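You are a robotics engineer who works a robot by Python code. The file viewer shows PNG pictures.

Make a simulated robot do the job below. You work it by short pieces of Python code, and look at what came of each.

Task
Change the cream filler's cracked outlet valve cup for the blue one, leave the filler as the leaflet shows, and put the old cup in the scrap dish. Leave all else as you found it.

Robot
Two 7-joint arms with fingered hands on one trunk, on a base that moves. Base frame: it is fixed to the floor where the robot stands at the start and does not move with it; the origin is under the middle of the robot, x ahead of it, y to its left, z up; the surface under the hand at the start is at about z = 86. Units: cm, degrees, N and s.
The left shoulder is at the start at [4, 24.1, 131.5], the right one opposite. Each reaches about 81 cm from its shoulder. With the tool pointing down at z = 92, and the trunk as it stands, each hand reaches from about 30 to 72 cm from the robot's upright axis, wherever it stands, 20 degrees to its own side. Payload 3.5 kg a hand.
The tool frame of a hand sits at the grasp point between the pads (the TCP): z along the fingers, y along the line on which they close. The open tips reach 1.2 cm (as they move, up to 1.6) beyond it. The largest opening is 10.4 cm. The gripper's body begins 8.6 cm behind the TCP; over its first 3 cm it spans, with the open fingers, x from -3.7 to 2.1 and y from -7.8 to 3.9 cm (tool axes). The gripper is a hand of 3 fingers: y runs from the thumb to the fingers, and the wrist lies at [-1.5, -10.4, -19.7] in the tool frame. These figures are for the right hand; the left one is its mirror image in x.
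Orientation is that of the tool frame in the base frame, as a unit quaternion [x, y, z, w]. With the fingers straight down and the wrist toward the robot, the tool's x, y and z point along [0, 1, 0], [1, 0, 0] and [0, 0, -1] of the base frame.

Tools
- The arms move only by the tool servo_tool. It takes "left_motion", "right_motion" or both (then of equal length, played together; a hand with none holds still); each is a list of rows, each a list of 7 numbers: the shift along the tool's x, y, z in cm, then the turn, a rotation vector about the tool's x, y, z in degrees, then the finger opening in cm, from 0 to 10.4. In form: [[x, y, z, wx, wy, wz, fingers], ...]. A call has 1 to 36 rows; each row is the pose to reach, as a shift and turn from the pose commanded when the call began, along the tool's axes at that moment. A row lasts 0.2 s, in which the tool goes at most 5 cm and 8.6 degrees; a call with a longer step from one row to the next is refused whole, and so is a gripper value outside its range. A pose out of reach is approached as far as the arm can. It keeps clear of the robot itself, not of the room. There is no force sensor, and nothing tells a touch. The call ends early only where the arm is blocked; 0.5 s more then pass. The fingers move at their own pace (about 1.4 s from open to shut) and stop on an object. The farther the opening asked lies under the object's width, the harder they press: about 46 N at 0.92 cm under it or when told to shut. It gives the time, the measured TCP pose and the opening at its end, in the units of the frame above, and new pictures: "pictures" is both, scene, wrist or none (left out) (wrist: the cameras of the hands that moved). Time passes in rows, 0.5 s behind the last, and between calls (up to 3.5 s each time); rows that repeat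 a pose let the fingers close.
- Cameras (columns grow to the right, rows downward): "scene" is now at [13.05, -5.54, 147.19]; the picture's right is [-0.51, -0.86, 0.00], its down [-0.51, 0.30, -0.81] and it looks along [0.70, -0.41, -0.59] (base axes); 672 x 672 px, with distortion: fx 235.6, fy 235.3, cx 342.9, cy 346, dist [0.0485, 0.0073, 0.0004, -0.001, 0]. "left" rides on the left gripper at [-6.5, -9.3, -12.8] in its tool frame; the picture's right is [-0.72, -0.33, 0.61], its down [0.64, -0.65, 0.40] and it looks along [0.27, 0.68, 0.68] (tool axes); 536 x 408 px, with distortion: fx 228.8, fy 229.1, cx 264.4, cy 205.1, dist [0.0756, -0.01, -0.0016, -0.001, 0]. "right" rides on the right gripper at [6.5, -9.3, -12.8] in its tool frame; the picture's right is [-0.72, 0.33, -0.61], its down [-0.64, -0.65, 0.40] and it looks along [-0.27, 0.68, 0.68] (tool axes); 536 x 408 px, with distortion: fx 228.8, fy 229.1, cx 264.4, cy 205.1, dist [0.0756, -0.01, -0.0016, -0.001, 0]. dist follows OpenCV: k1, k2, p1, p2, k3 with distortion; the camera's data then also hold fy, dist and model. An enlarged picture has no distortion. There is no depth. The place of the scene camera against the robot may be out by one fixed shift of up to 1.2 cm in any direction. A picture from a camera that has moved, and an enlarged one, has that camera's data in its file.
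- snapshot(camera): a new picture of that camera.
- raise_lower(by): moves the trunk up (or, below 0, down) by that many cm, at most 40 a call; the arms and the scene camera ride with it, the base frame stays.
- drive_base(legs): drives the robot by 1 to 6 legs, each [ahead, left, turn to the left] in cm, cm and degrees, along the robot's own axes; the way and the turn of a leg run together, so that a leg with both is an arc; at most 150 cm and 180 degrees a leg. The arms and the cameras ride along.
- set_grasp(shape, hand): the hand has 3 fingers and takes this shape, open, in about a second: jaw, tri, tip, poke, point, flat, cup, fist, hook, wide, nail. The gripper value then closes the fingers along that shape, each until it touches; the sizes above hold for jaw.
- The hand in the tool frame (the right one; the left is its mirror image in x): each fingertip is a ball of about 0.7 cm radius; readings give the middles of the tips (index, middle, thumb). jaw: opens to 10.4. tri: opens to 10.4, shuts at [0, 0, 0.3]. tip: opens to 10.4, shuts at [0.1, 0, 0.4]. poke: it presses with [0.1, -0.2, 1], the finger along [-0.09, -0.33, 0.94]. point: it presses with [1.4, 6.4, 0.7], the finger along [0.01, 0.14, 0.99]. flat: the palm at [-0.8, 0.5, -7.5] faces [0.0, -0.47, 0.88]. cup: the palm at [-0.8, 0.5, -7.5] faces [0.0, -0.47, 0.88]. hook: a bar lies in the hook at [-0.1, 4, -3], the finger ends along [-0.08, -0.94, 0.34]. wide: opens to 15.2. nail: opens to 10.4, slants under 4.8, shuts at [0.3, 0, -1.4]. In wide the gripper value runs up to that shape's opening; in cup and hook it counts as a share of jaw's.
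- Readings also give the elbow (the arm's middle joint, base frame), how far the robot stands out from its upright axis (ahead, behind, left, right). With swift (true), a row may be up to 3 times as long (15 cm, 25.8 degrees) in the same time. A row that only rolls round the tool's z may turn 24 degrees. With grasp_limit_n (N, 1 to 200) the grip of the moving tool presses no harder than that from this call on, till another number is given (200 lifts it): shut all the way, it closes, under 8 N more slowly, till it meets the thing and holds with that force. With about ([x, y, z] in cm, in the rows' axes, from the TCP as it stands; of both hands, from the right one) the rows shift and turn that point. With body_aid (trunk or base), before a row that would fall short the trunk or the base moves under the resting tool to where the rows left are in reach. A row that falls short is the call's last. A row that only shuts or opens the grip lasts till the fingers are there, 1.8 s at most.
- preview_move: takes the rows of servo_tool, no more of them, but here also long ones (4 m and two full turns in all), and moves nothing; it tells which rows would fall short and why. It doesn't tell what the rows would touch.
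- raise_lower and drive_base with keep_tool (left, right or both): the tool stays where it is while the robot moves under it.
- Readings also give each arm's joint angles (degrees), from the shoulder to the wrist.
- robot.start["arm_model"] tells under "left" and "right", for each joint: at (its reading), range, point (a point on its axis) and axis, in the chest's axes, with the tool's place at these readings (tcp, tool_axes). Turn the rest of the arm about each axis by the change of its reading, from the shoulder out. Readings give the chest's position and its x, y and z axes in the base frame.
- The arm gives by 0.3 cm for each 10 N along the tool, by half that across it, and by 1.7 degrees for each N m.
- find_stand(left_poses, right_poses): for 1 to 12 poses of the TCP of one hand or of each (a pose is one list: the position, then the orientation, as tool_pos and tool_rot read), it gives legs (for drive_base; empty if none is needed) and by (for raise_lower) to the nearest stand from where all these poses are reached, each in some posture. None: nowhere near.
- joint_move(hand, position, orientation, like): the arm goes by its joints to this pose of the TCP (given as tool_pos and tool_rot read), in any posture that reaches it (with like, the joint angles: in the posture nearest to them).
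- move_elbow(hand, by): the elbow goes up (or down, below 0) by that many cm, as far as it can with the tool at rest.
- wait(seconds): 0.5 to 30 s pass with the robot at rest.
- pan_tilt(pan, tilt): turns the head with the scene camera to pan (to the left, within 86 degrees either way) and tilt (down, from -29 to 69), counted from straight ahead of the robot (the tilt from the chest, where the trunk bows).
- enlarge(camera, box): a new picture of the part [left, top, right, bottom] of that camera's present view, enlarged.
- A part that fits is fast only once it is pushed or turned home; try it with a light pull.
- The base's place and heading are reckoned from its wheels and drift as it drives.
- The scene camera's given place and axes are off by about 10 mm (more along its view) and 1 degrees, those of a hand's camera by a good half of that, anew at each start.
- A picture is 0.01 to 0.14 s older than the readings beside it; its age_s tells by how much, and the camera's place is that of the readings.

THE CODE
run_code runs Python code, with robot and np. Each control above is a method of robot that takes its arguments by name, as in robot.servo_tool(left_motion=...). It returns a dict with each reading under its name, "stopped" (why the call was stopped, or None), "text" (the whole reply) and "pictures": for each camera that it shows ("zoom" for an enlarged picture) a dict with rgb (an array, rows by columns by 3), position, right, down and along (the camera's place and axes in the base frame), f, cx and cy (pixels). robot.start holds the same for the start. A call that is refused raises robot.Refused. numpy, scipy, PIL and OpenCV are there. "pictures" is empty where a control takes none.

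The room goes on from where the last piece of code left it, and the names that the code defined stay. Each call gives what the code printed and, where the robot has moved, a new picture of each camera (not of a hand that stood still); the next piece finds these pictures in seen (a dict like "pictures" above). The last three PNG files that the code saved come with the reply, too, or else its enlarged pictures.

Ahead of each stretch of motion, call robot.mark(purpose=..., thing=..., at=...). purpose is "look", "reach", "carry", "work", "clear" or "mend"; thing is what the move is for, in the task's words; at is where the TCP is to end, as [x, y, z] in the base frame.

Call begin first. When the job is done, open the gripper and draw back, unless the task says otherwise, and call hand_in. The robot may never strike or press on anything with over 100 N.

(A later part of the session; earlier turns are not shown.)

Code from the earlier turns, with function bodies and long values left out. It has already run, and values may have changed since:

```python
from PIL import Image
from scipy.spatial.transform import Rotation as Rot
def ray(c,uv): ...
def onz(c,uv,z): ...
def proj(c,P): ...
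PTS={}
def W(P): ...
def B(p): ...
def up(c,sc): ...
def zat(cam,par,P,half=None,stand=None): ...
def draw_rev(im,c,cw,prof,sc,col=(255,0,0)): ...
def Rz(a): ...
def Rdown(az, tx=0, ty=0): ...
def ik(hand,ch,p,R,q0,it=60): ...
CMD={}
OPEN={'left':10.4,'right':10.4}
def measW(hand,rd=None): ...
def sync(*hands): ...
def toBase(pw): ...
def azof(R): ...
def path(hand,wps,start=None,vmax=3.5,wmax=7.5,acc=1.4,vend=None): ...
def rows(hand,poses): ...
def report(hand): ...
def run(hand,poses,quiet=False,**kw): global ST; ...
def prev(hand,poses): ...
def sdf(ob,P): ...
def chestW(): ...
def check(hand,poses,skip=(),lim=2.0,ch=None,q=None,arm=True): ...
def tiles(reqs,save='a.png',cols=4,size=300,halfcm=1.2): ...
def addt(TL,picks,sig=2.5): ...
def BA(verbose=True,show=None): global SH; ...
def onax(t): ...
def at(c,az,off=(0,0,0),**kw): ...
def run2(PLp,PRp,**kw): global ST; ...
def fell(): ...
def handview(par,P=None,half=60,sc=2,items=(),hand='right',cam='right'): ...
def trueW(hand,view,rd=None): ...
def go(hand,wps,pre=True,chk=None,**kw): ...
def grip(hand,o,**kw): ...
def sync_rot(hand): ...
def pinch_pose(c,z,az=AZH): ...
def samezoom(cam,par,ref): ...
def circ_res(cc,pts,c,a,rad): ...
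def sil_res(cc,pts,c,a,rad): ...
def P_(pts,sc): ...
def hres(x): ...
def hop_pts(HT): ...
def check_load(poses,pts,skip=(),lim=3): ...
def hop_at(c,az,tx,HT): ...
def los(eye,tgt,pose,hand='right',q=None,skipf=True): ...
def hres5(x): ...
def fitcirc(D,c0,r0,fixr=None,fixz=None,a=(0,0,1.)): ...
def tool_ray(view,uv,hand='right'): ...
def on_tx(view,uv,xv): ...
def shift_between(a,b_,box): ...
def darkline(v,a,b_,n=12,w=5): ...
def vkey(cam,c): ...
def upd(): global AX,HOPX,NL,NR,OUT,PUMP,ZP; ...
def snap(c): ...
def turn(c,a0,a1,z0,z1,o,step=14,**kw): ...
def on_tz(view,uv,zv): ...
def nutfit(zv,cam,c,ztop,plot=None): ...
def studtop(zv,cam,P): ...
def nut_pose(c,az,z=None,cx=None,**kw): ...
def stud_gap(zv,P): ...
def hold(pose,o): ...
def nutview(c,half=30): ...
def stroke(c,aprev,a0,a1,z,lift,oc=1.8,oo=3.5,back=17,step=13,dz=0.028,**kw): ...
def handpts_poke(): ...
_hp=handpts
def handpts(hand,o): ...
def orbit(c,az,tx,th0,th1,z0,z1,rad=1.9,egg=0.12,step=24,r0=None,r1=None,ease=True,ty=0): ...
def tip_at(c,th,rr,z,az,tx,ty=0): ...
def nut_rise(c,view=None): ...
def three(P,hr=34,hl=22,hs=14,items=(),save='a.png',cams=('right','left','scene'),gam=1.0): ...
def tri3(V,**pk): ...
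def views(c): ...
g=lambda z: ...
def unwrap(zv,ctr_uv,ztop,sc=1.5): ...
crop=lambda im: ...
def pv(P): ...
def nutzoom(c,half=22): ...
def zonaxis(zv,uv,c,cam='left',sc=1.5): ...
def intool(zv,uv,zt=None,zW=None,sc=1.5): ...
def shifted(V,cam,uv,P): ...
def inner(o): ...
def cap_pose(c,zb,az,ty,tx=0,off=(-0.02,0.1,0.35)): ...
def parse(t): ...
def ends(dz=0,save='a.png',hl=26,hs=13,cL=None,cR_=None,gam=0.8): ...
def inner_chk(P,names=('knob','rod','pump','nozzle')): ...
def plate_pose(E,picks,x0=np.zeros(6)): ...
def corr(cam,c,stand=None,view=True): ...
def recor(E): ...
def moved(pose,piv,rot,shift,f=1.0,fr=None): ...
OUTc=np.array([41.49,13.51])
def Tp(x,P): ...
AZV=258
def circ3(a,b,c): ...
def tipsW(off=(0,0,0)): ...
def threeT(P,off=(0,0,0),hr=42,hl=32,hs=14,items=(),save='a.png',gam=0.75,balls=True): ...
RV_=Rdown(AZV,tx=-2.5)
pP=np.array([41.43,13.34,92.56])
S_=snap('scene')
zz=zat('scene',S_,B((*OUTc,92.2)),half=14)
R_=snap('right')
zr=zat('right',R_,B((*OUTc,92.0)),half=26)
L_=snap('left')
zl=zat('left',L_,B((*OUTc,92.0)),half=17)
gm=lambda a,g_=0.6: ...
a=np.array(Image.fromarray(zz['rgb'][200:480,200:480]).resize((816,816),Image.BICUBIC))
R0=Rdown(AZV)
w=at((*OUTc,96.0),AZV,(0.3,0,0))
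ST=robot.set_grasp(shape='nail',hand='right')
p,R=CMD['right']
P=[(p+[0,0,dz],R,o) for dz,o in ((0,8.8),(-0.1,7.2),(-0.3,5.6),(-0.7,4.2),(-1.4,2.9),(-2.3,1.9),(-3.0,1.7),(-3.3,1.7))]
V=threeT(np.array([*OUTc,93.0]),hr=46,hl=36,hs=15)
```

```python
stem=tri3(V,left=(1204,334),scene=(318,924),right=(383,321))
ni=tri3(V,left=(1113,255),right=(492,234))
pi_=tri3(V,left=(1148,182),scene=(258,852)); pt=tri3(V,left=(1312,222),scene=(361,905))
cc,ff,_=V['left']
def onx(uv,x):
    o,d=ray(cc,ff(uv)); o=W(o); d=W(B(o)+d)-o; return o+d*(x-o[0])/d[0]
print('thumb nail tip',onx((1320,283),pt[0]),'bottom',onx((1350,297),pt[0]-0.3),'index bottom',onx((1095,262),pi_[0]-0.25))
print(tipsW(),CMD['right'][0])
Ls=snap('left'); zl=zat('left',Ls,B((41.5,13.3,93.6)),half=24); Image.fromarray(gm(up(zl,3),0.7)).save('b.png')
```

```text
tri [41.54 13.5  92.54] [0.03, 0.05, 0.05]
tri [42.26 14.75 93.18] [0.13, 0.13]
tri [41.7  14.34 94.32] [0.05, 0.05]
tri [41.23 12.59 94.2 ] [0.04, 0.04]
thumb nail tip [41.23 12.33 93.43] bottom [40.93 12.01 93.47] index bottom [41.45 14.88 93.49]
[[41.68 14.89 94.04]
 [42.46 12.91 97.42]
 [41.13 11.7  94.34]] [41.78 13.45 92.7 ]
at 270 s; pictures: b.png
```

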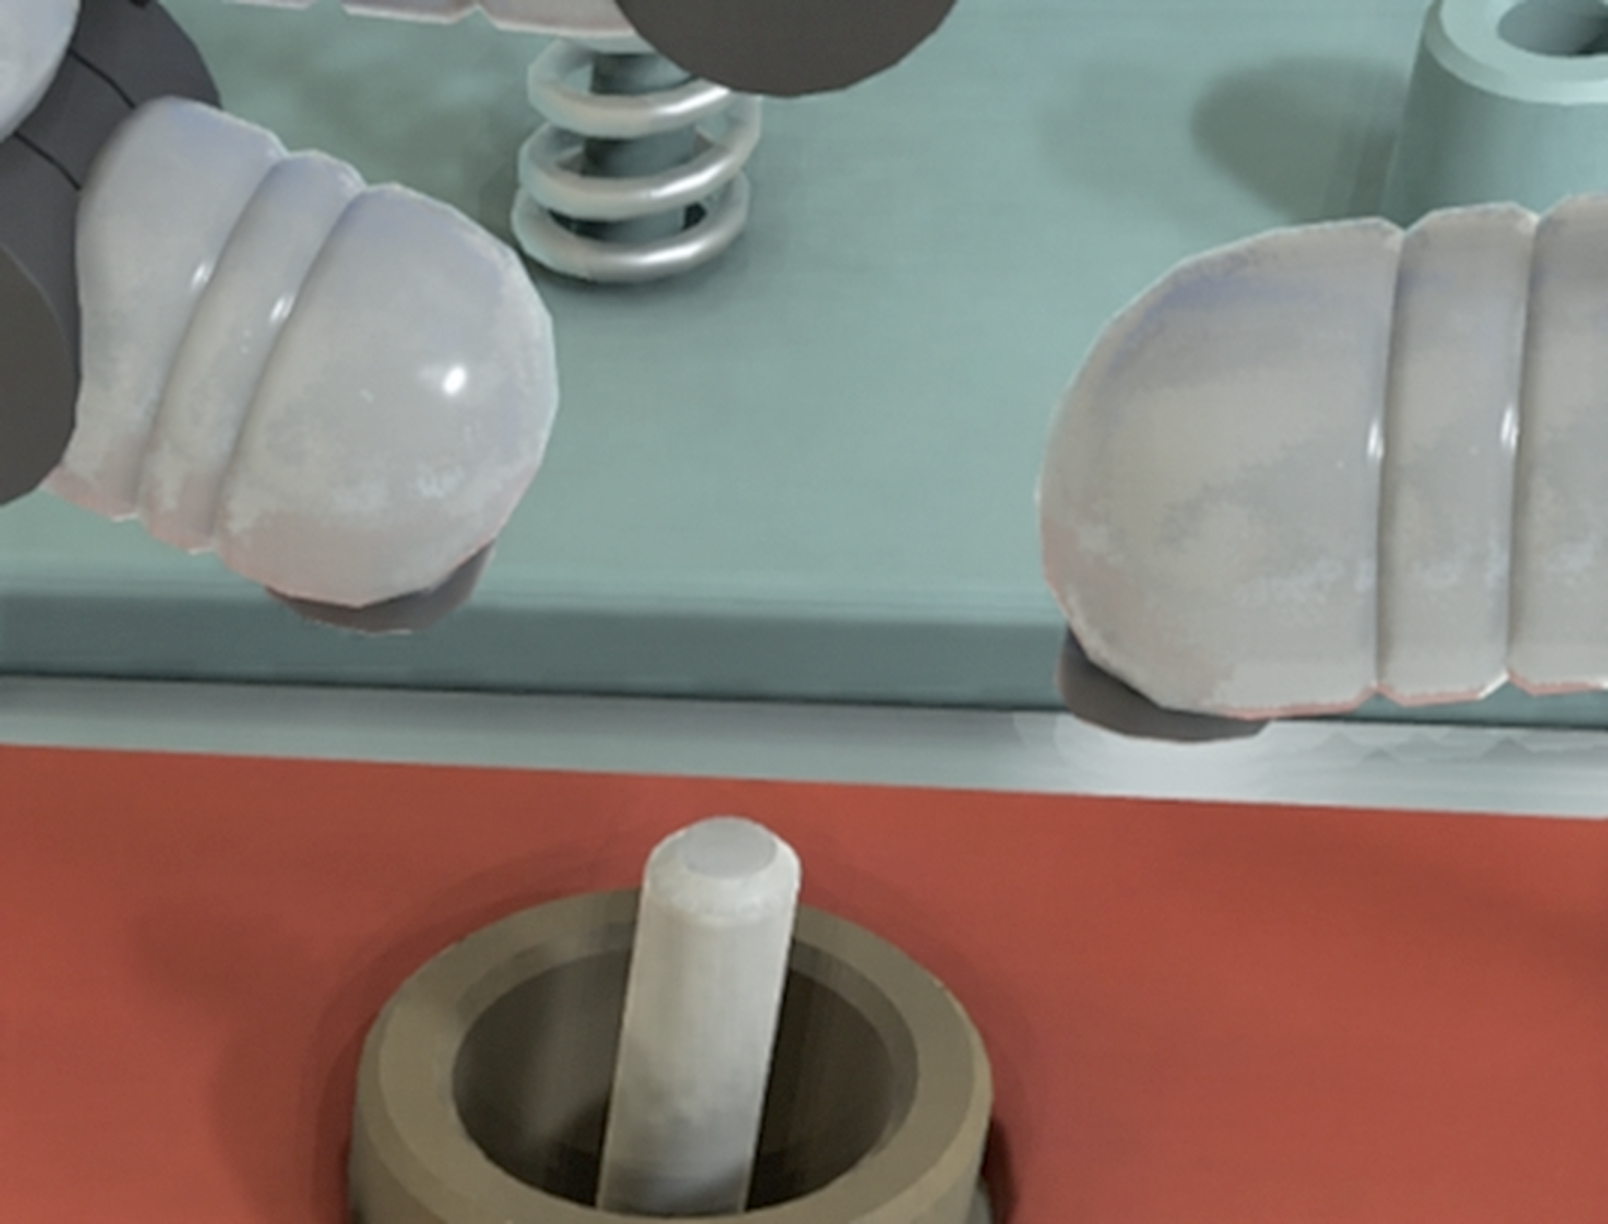

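```python
pN=np.array([41.80,13.48,90.84])
run('right',[(pN+[0,0,dz],R0,o) for dz,o in ((1.3,1.35),(0.6,1.35),(0.15,1.35),(0,1.35))],quiet=True)
V=threeT(np.array([*OUTc,92.0]),hr=40,hl=26,hs=14,balls=False,save='b.png'); report('right')
```

```text
>> ["right joints allow a turn about the tool's z of: [130.0, -30.0]"]
right t=271.6 tcp [41.88 13.48 90.68] az 257.9 err [ 0.08  0.   -0.16] rot [ 0.01 -0.11 -0.12] open 1.43 elbow [ 48. -23. 119.] q [63.0, 38.0, -98.0, 114.0, 30.0, -47.0, 45.0] stopped None
at 272 s; pictures: scene, right, b.png
```

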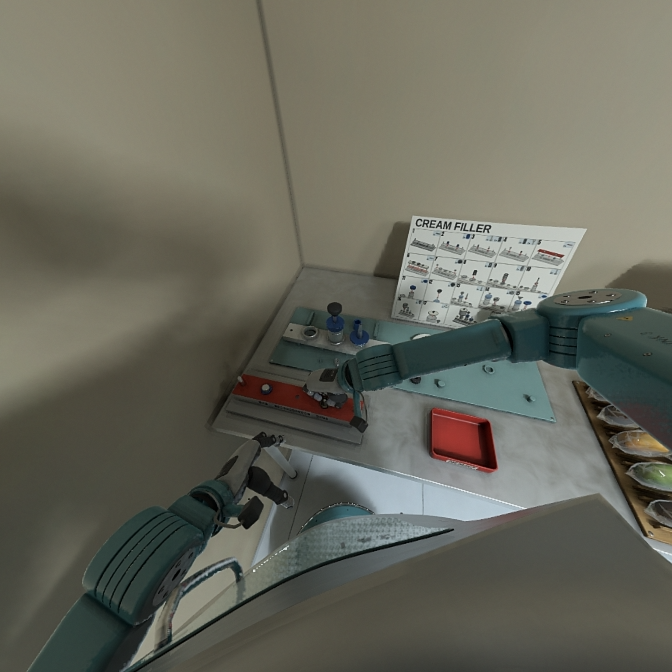

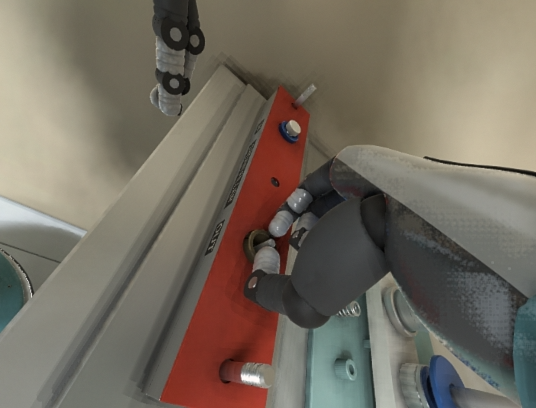

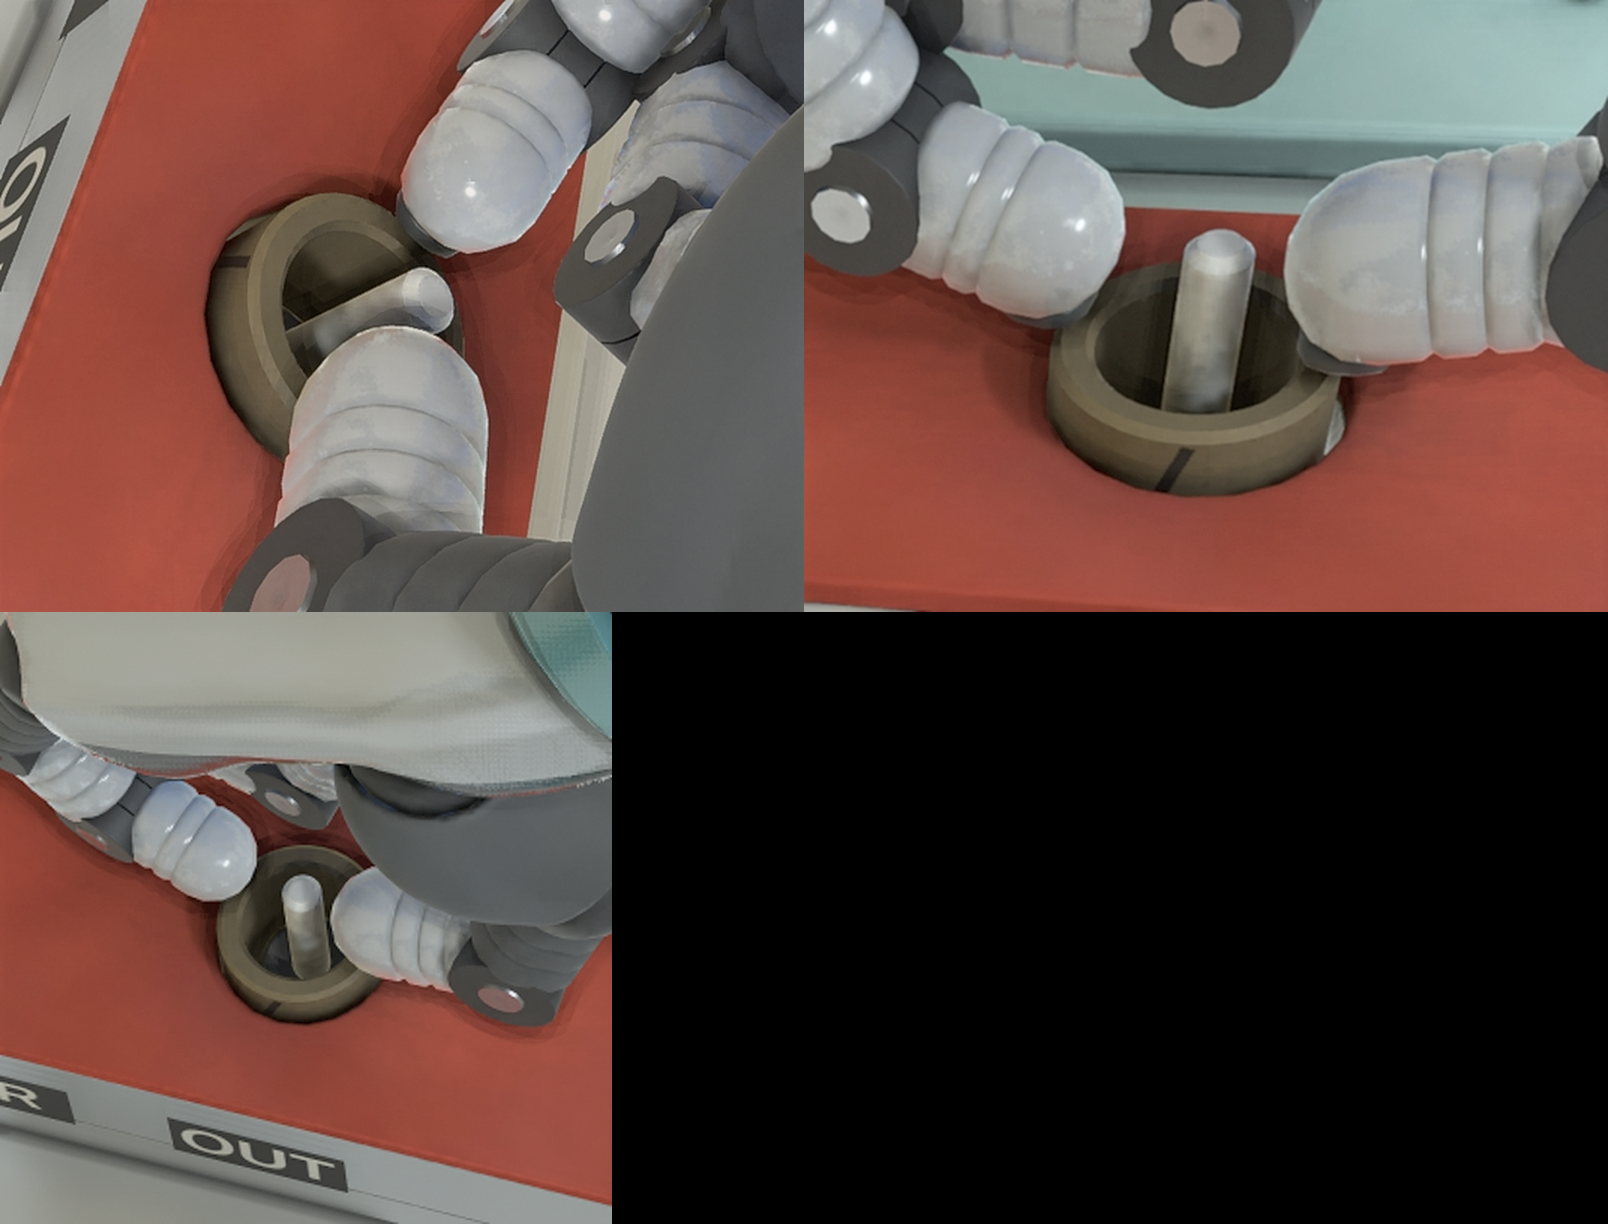

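```python
stem=tri3(V,left=(1222,241),scene=(301,891))
V2=shifted(V,'right',(432,298),stem)
ni=tri3(V2,left=(1083,313),right=(421,241)); print('r',np.linalg.norm(ni[:2]-OUTc))
pi_=tri3(V,left=(1123,232),scene=(255,868)); pt=tri3(V,left=(1287,275),scene=(333,912)); print((pi_+pt)/2-stem,ST['right_fingertips'])
```

```text
tri [41.59 13.48 92.51] [0.0, 0.0]
shift right [ 0.08 -0.05  0.05]
tri [41.96 14.61 91.53] [0.06, 0.06]
r 1.1988008424298315
tri [41.87 14.3  92.36] [0.02, 0.02]
tri [41.43 12.93 92.32] [0.03, 0.03]
[ 0.07  0.13 -0.17] [[0.31, 1.4, -1.36], [-0.88, -0.4, -4.65], [0.19, -1.46, -1.51]]
at 272 s; pictures: none, as the robot has not moved
```

```python
pN=pN+[-0.03,-0.05,-0.03]
run('right',[(pN,R0,0.0)],grasp_limit_n=5)
print(ST['right_fingertips'])
V=threeT(np.array([*OUTc,92.0]),hr=40,hl=26,hs=14,balls=False,save='b.png')
```

```text
>> ["right joints allow a turn about the tool's z of: [130.0, -30.0]"]
right t=272.7 tcp [41.86 13.5  90.69] az 257.9 err [ 0.09  0.07 -0.12] rot [ 0.01 -0.11 -0.12] open 0.42 elbow [ 48. -23. 119.] q [63.0, 38.0, -98.0, 114.0, 31.0, -47.0, 45.0] stopped None
[[0.38, 0.64, -1.37], [-0.89, -0.36, -4.96], [0.22, -1.1, -1.57]]
at 273 s; pictures: scene, right, b.png
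```

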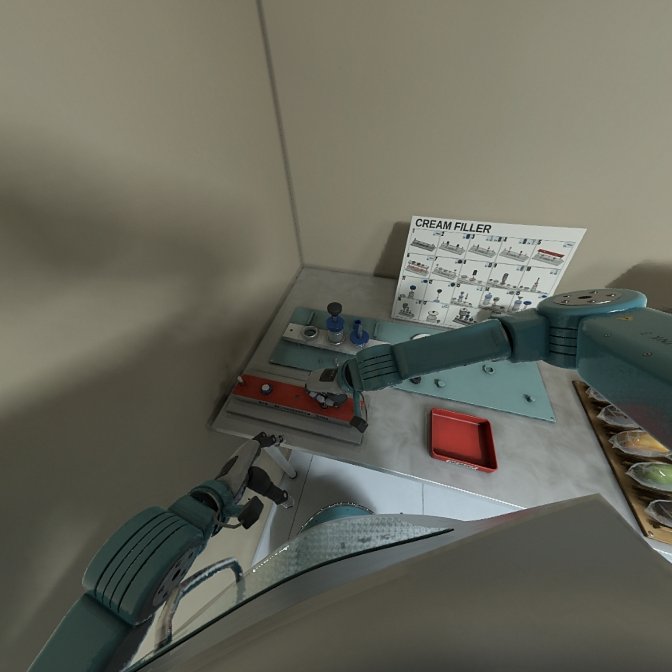

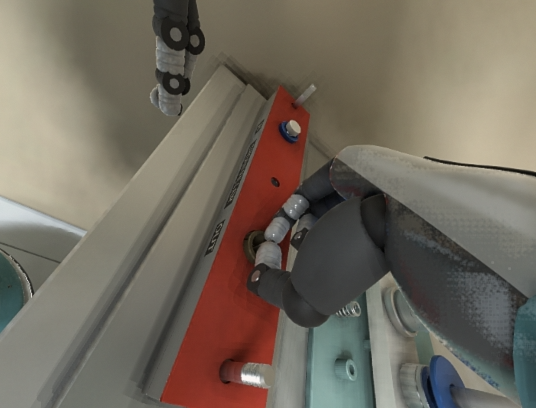

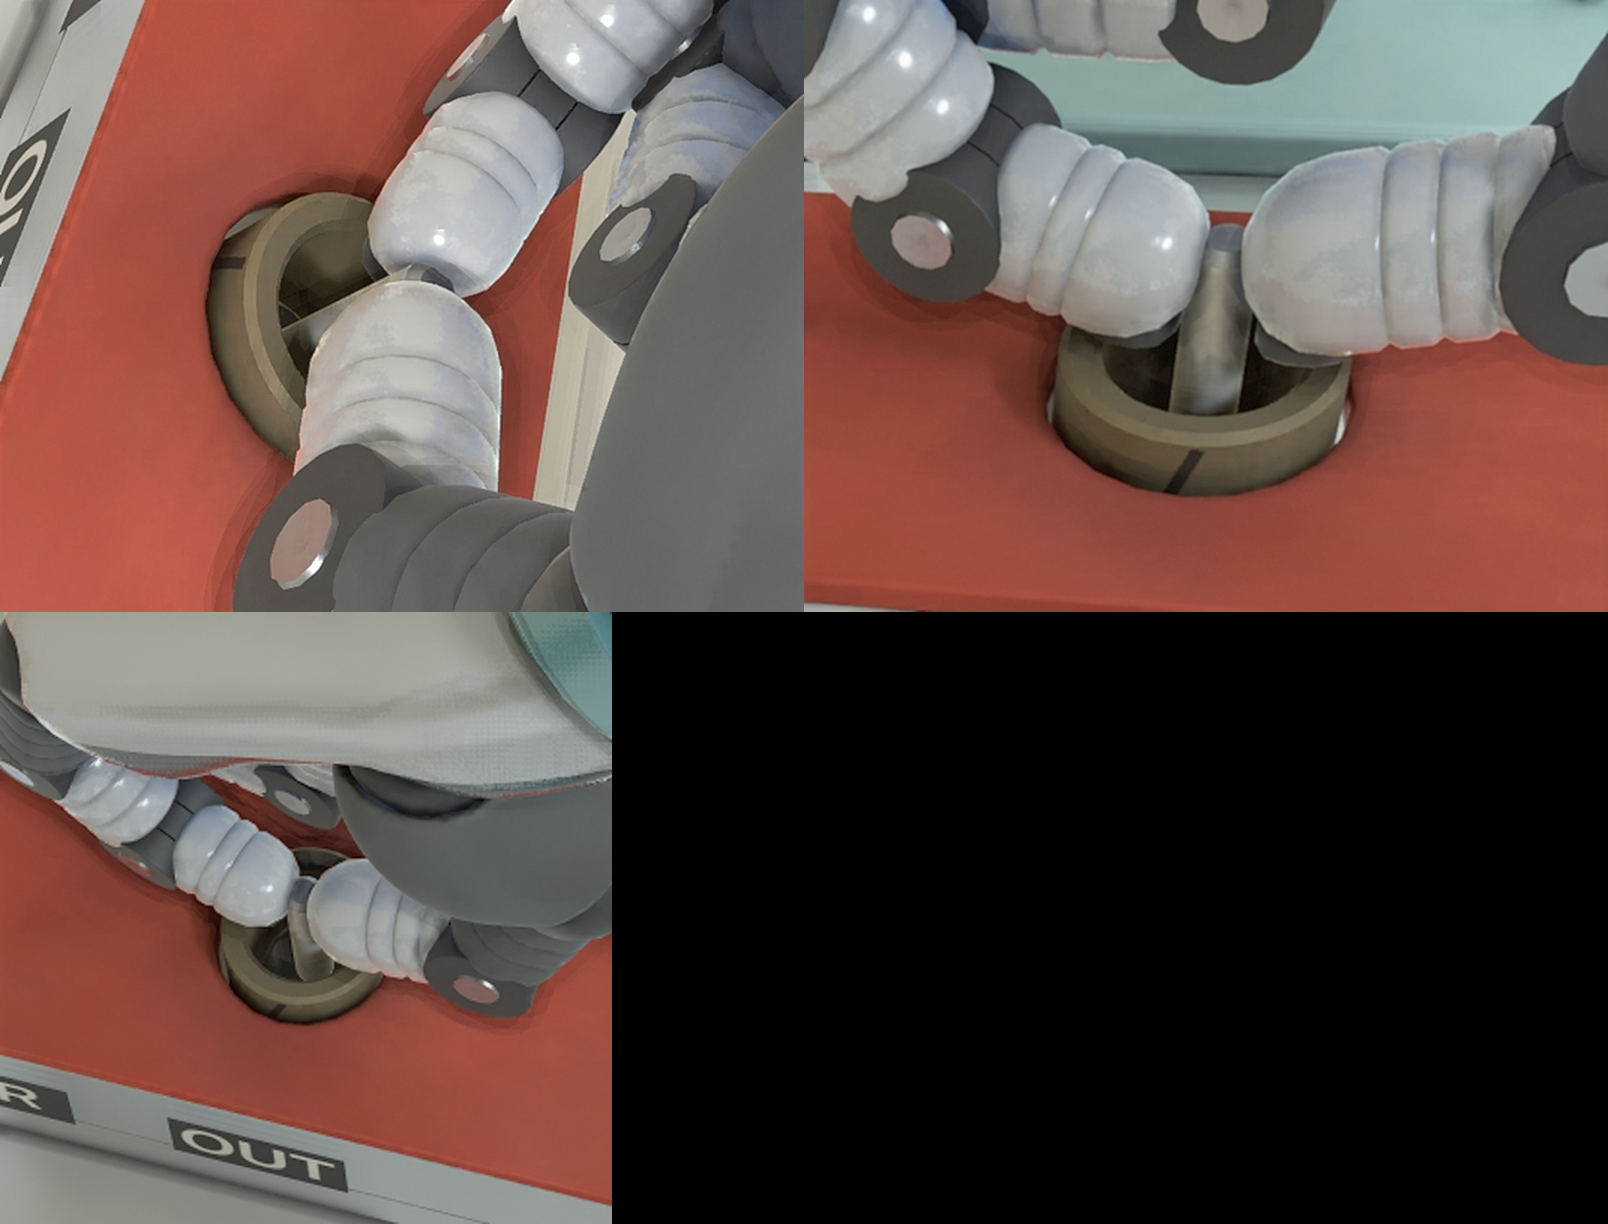

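```python
robot.mark(purpose='carry',thing='outlet poppet',at=toBase((70.8,10.7,89.3)))
run('right',[(pN+[0,0,dz],R0,0.0) for dz in (0.2,0.6,1.2,1.9,2.6,3.1)])
print(ST['right_fingertips'])
V=threeT(np.array([*OUTc,93.2]),hr=50,hl=38,hs=17,balls=False,save='b.png')
```

```text
>> ["right joints allow a turn about the tool's z of: [80.0, -30.0]"]
right t=274.5 tcp [41.81 13.36 93.88] az 257.9 err [ 0.04 -0.07 -0.03] rot [ 0.01 -0.11 -0.12] open 0.22 elbow [ 49. -23. 121.] q [68.0, 39.0, -98.0, 119.0, 34.0, -50.0, 46.0] stopped None
[[0.36, 0.6, -1.35], [-0.93, -0.24, -5.78], [0.22, -1.1, -1.57]]
at 274 s; pictures: scene, right, b.png
```

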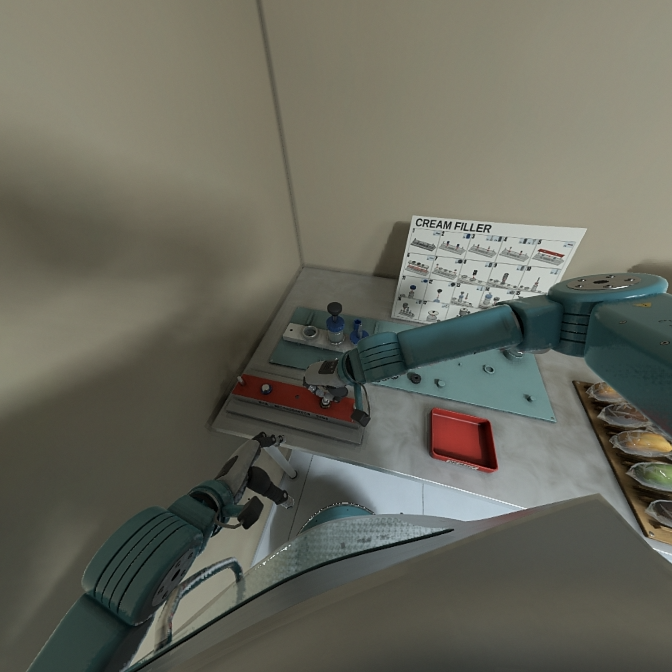

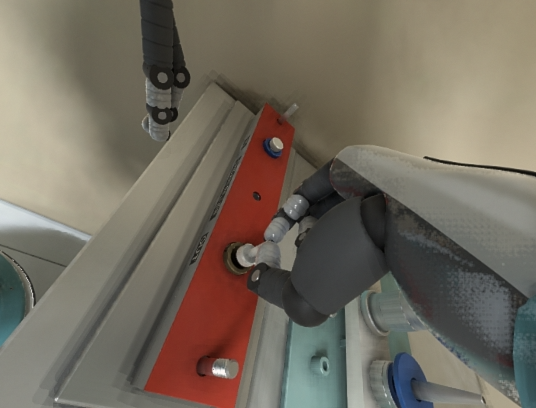

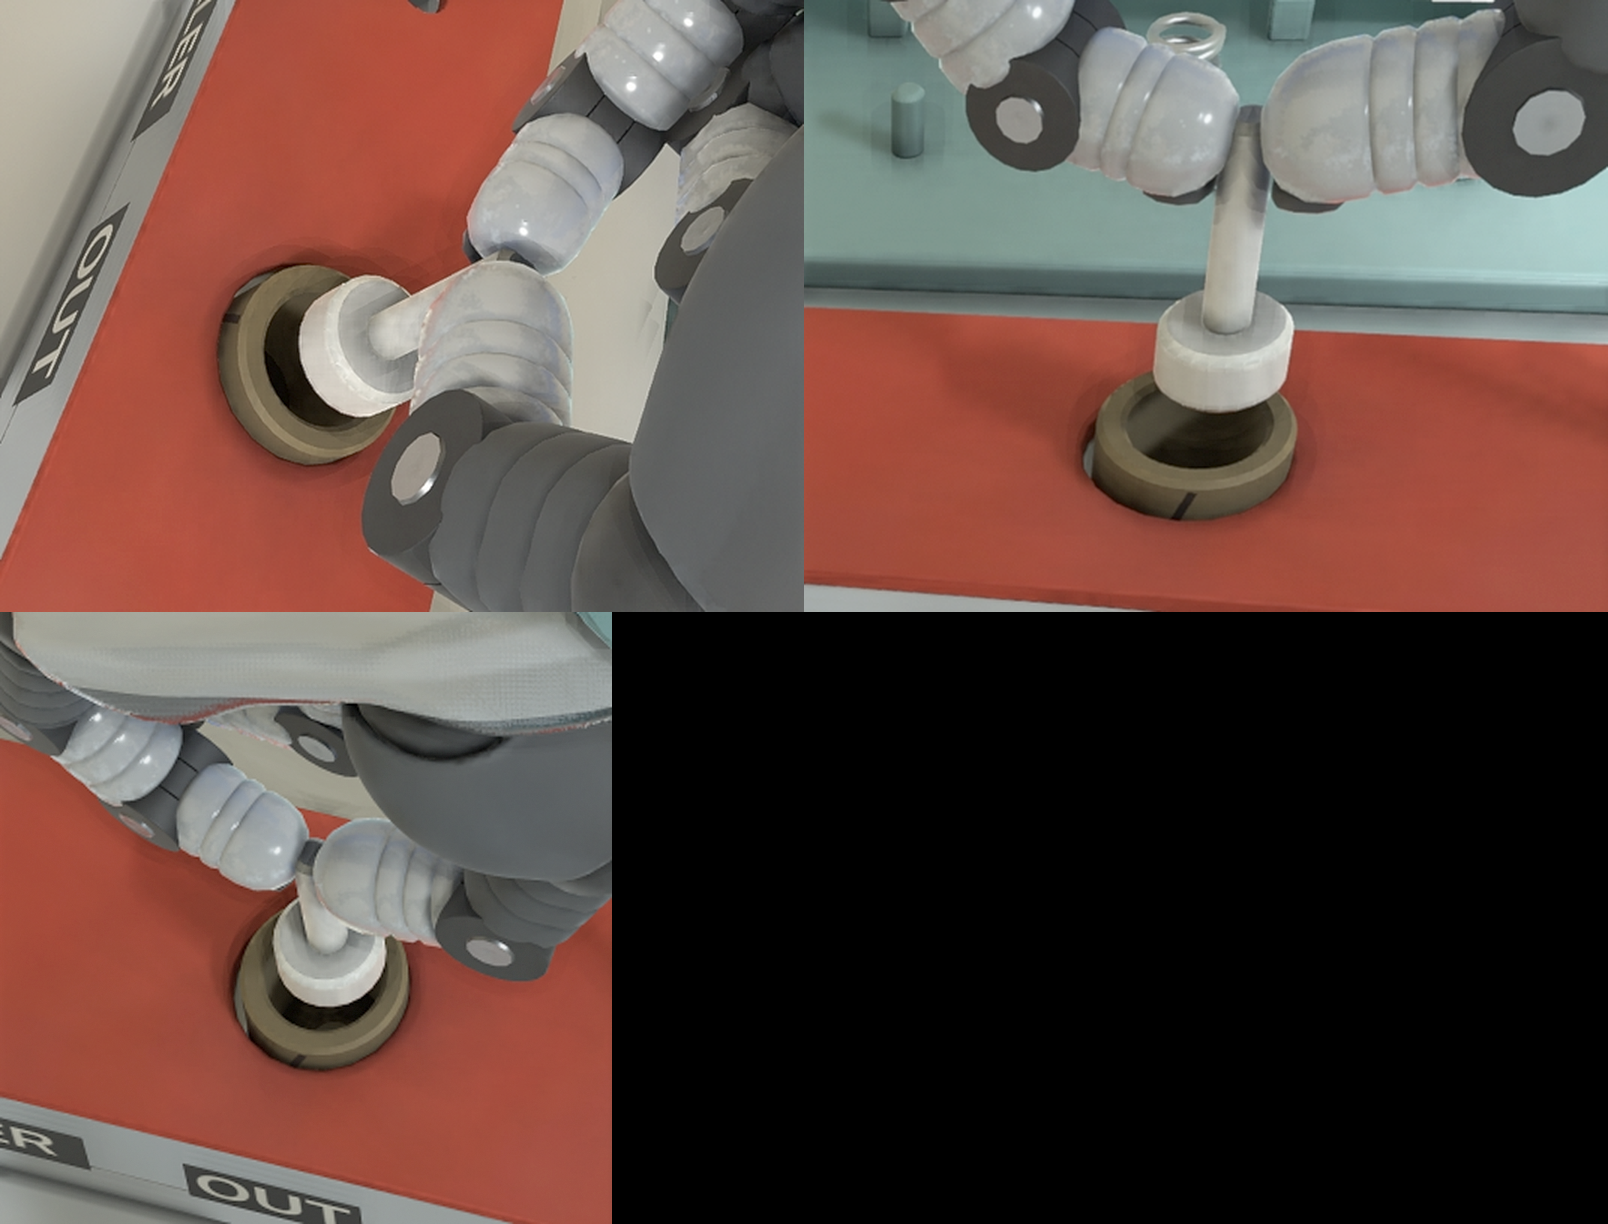

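```python
hd=tri3(V,left=(1226,324),scene=(329,939)); tp=tri3(V,left=(1250,113),scene=(310,850)); print('axis',tp-hd)
cc,ff,_=V['left']; print('head dia',np.linalg.norm(onz(cc,ff((1155,335)),B(hd)[2])-onz(cc,ff((1294,335)),B(hd)[2])))
print('bottom front',zonaxis(V['left'][2],(1219-804,411),(hd[0]-0.72,hd[1])))
oldrim=tri3(V,left=(1196,432),scene=(324,983))
p,R=CMD['right']; offH=hd-p; print(offH)
cupB=W(PTS['cup']); ph=np.array([cupB[0],cupB[1],cupB[2]+0.75+0.6])-offH; print(ph)
wps=[dict(p=p+[3,-0.5,1.8],b=2),dict(p=(55,7,101),b=5),dict(p=(66,7,101),b=3.5),dict(p=ph+[0,-0.5,5.5],b=3),dict(p=ph+[0,0,1.2],b=1,v=2),dict(p=ph,v=0.8)]
P=path('right',wps,vmax=3.2,acc=1.0)
_hp0=_hp
def _hp(hand,o):
    C,r,t=_hp0(hand,o)
    if hand=='right' and ST['right_shape']=='nail' and o<4.8:
        s=o/2; S=[((0.3,s+0.6,-1.45),0.7,'fing'),((0.3,s+2.3,-2.1),0.75,'fing'),((0.3,s+3.4,-3.2),0.85,'fing'),((0.4,s+4.2,-4.3),0.95,'fing'),((0.5,4.0,-6),1.1,'fing'),((0.6,2.7,-7.5),1.3,'fing'),
           ((-0.9,0,-4.7),0.9,'fing'),((-1,2,-4.2),0.9,'fing'),((-1.1,4,-4.5),1,'fing'),((-1.1,3.3,-6.5),1.2,'fing'),
           ((0.2,-s-0.9,-1.6),0.8,'thumb'),((0.2,-s-2.2,-1.6),0.85,'thumb'),((0.2,-s-3.5,-1.7),1.0,'thumb'),((0.1,-s-4,-3.5),1.1,'thumb'),((0,-s-4.5,-5.5),1.6,'thumb'),((0,-4.4,-7.5),2.2,'thumb'),((0,-4,-9),2.6,'thumb')]
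        k=[i for i,x in enumerate(t) if x in ('palm','wrist','cam')]
        return np.vstack([[q[0] for q in S],C[k]]),np.r_[[q[1] for q in S],r[k]],[q[2] for q in S]+[t[i] for i in k]
    return C,r,t
check('right',P,lim=3); check_load(P[1:],np.array([(hd+[0,0,-0.7]-p)@R]),lim=4); pv(P)
```

```text
tri [41.43 13.24 92.92] [0.01, 0.01]
tri [41.56 13.38 95.53] [0.01, 0.01]
axis [0.13 0.14 2.6 ]
head dia 1.6652634647072406
bottom front (np.float64(92.21), np.float64(1.5))
tri [41.4  13.4  91.35] [0.01, 0.01]
[-0.34 -0.19 -0.99]
[70.9  10.88 92.08]
17 rows; clearances {'nutR': (2.63, 'thumb', 0), 'knob': (2.53, 'fing', 8)} ik err 0.02 end q [72.0, 26.0, -89.0, 41.0, 113.0, -43.0, -51.0]
load clearances {'body': (2.34, 0), 'outcup': (1.9, 0), 'nozzle': (1.99, 7), 'cupB': (0.64, 15), 'mat': (3.49, 15)}
every row is in reach
right fingertips at the last pose, as now bent (base frame): [[84.2, -30.3, 93.5], [84.7, -31.8, 97.8], [83.3, -31.7, 93.7]]
at 274 s; pictures: scene
```

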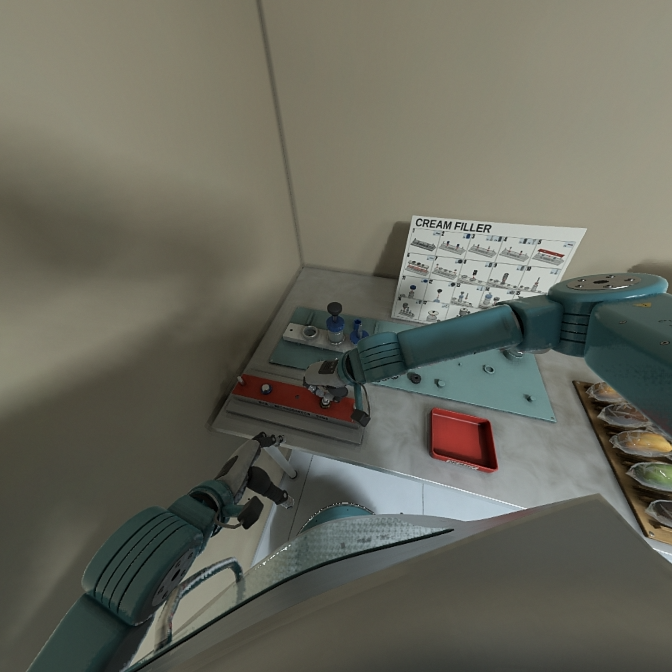

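```python
Q=Rot.from_rotvec(np.radians([3.0,-2.8,0])).as_matrix(); RP=Q@R; print(Q@(tp-hd))
ph=np.array([cupB[0],cupB[1],cupB[2]+0.72+0.6])-Q@offH
wps=[dict(p=p+[3,-0.5,1.8],b=2),dict(p=(55,7,101.2),b=5),dict(p=(66,7,101.2),b=3.5,R=RP),dict(p=ph+[0,-0.5,5.5],b=3),dict(p=ph+[0,0,1.2],b=1,v=2),dict(p=ph,v=0.8)]
go('right',wps,vmax=3.2,acc=1.0,chk=())
V=threeT(np.array([*cupB[:2],90.8]),hr=46,hl=18,hs=13,balls=False,save='b.png',gam=0.65)
```

```text
[0.   0.   2.61]
17 rows; clearances {} ik err 0.02 end q [71.0, 30.0, -88.0, 48.0, 112.0, -37.0, -50.0]
>> ["right joints allow a turn about the tool's z of: [10.0, -10.0]"]
right t=278.2 tcp [70.75 10.79 91.97] az 258.2 err [-0.1  -0.04 -0.11] rot [-0.02 -0.22  0.1 ] open 0.22 elbow [ 49. -18. 121.] q [70.0, 30.0, -86.0, 49.0, 109.0, -38.0, -50.0] stopped None
at 278 s; pictures: scene, right, b.png
```

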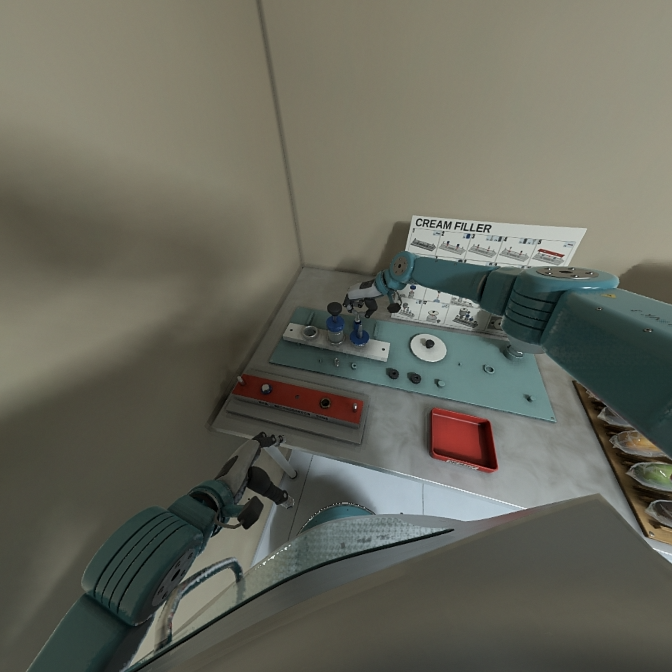

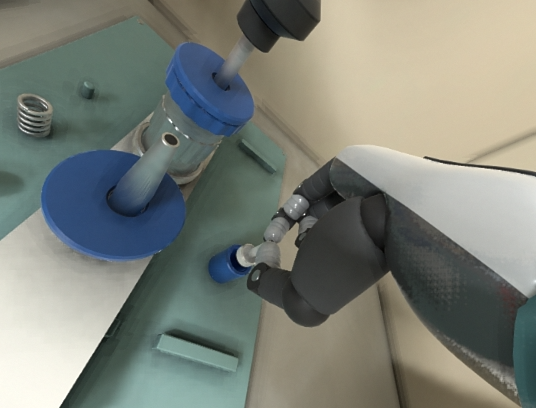

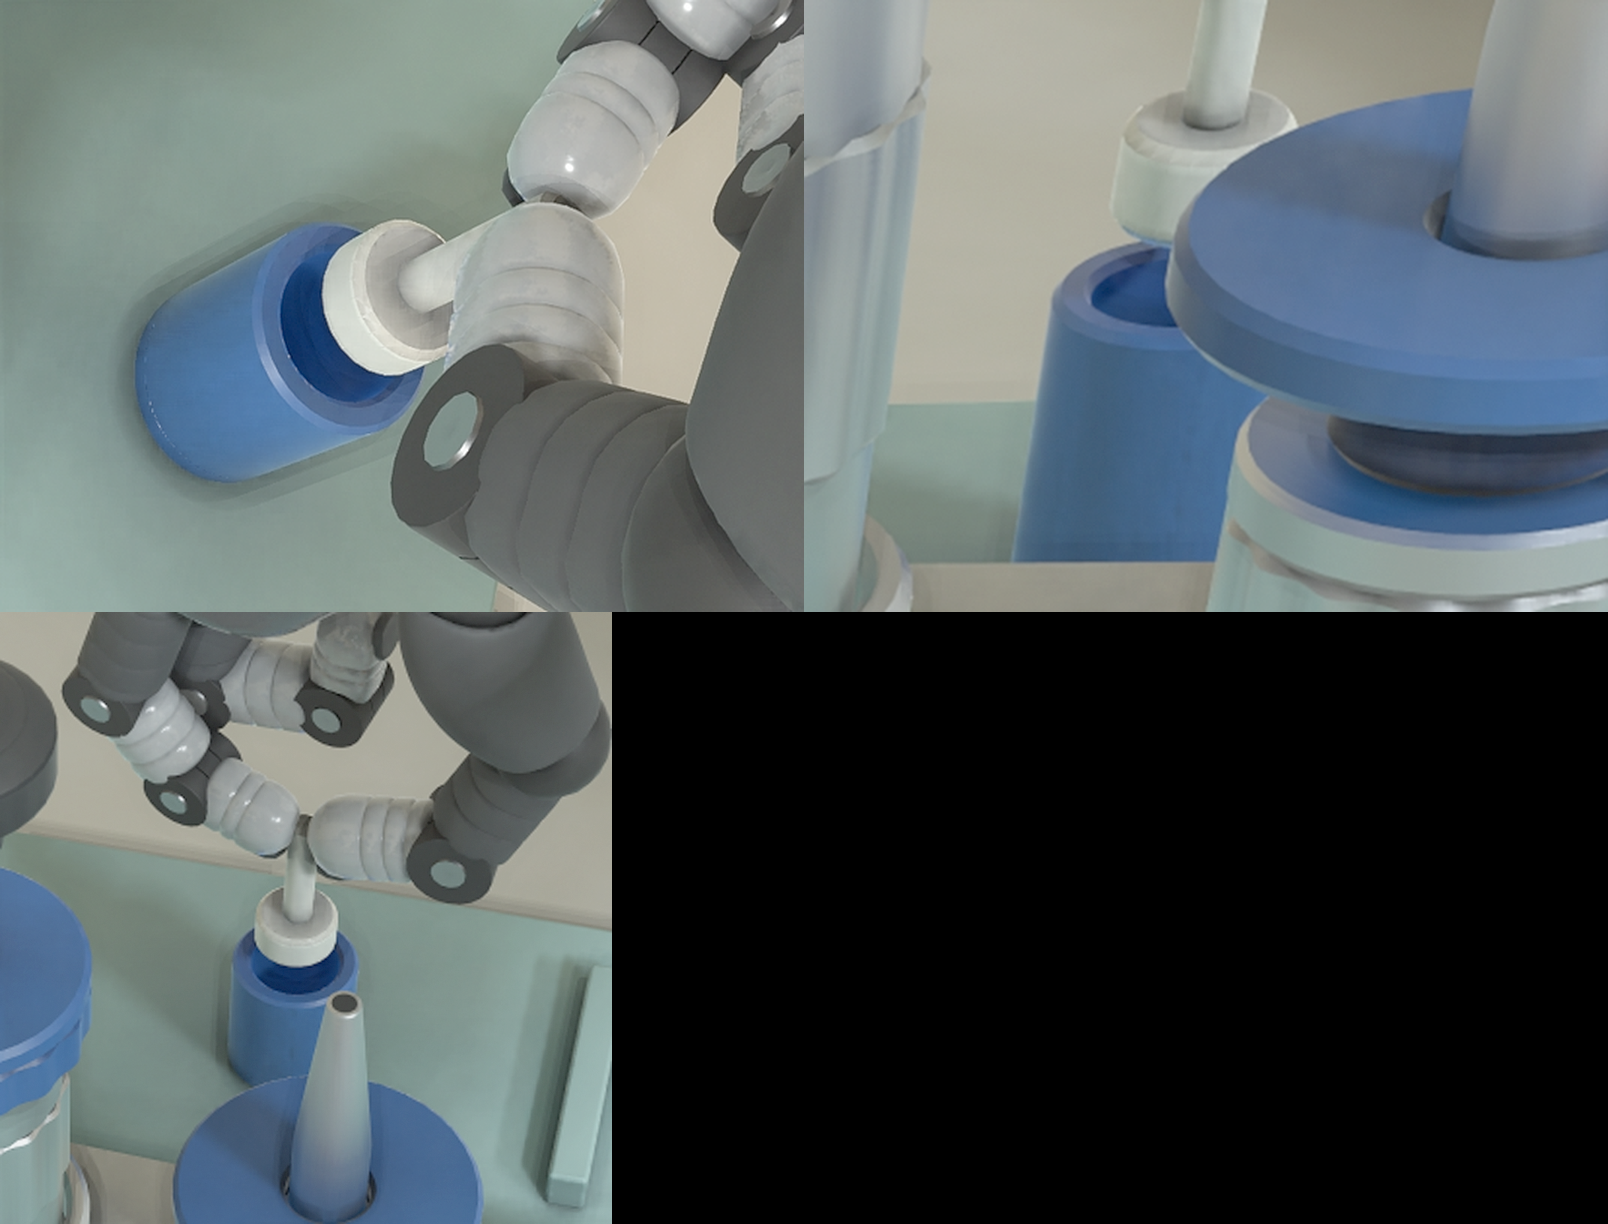

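```python
V2=shifted(V,'right',(346,325),cupB)
hd=tri3(V2,left=(1211,119),scene=(297,913),right=(421,283)); hd2=tri3(V2,left=(1211,119),scene=(297,913)); print(cupB)
for c in V2:
    print(c,proj(V2[c][0],B(cupB))*(612/672 if c=='scene' else 1.5)+{'right':(0,0),'left':(804,0),'scene':(0,612)}[c])
def redraw(V,items,src='b.png',save='a.png'):
    im=np.array(Image.open(src))
    for cam,o,sc in (('right',(0,0),1.5),('left',(804,0),1.5),('scene',(0,612),612/672)):
        if cam not in V: continue
        sub=np.ascontiguousarray(im[o[1]:o[1]+612,o[0]:o[0]+804])
        for cw,prof in items: draw_rev(sub,V[cam][0],cw,prof,sc)
        im[o[1]:o[1]+612,o[0]:o[0]+804]=sub
    Image.fromarray(im).save(save)
redraw(V2,[(cupB[:2],[(1.19,cupB[2]),(0.89,cupB[2]-0.08)]),(hd[:2],[(0.72,hd[2]),(0.81,hd[2]-0.62)])])
```

```text
shift right [-0.   -0.07 -0.02]
tri [70.5  10.74 91.19] [0.02, 0.01, 0.03]
tri [70.51 10.73 91.17] [0.01, 0.01]
[70.56 10.7  89.74]
right [345.75 324.75]
left [1182.23  291.57]
scene [295.75 961.47]
at 278 s; pictures: a.png
```

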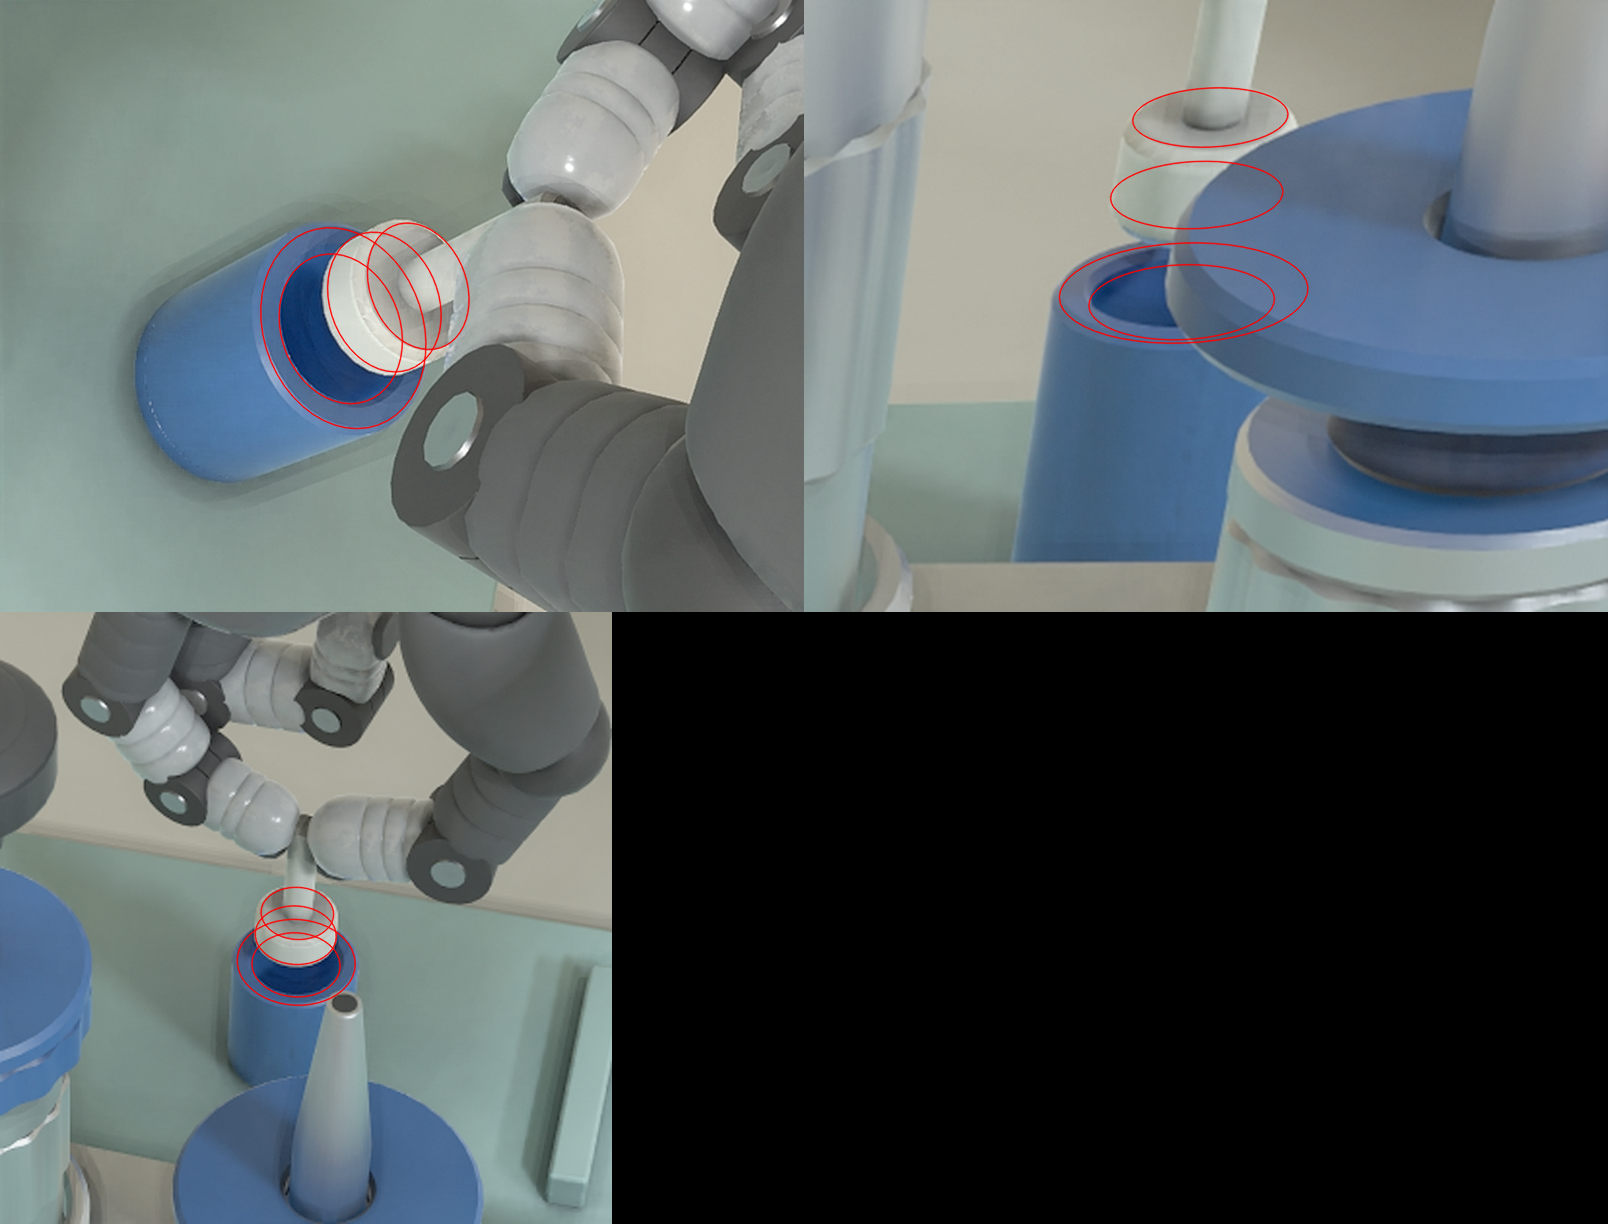

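```python
p,R=CMD['right']; pI=p+[0.05,-0.02,0]
run('right',[(pI+[0,0,dz],R,0.0) for dz in (-0.2,-0.45,-0.7,-0.95,-1.2)])
V=threeT(np.array([*cupB[:2],90.5]),hr=46,hl=18,hs=13,balls=False,save='b.png',gam=0.65)
```

```text
>> ["right joints allow a turn about the tool's z of: [10.0, -10.0]"]
right t=279.5 tcp [70.88 10.65 90.88] az 258.2 err [-0.02 -0.16  0.  ] rot [-0.25 -0.24  0.12] open 0.22 elbow [ 49. -17. 120.] q [68.0, 28.0, -84.0, 45.0, 110.0, -38.0, -52.0] stopped None
at 280 s; pictures: scene, right, b.png
```

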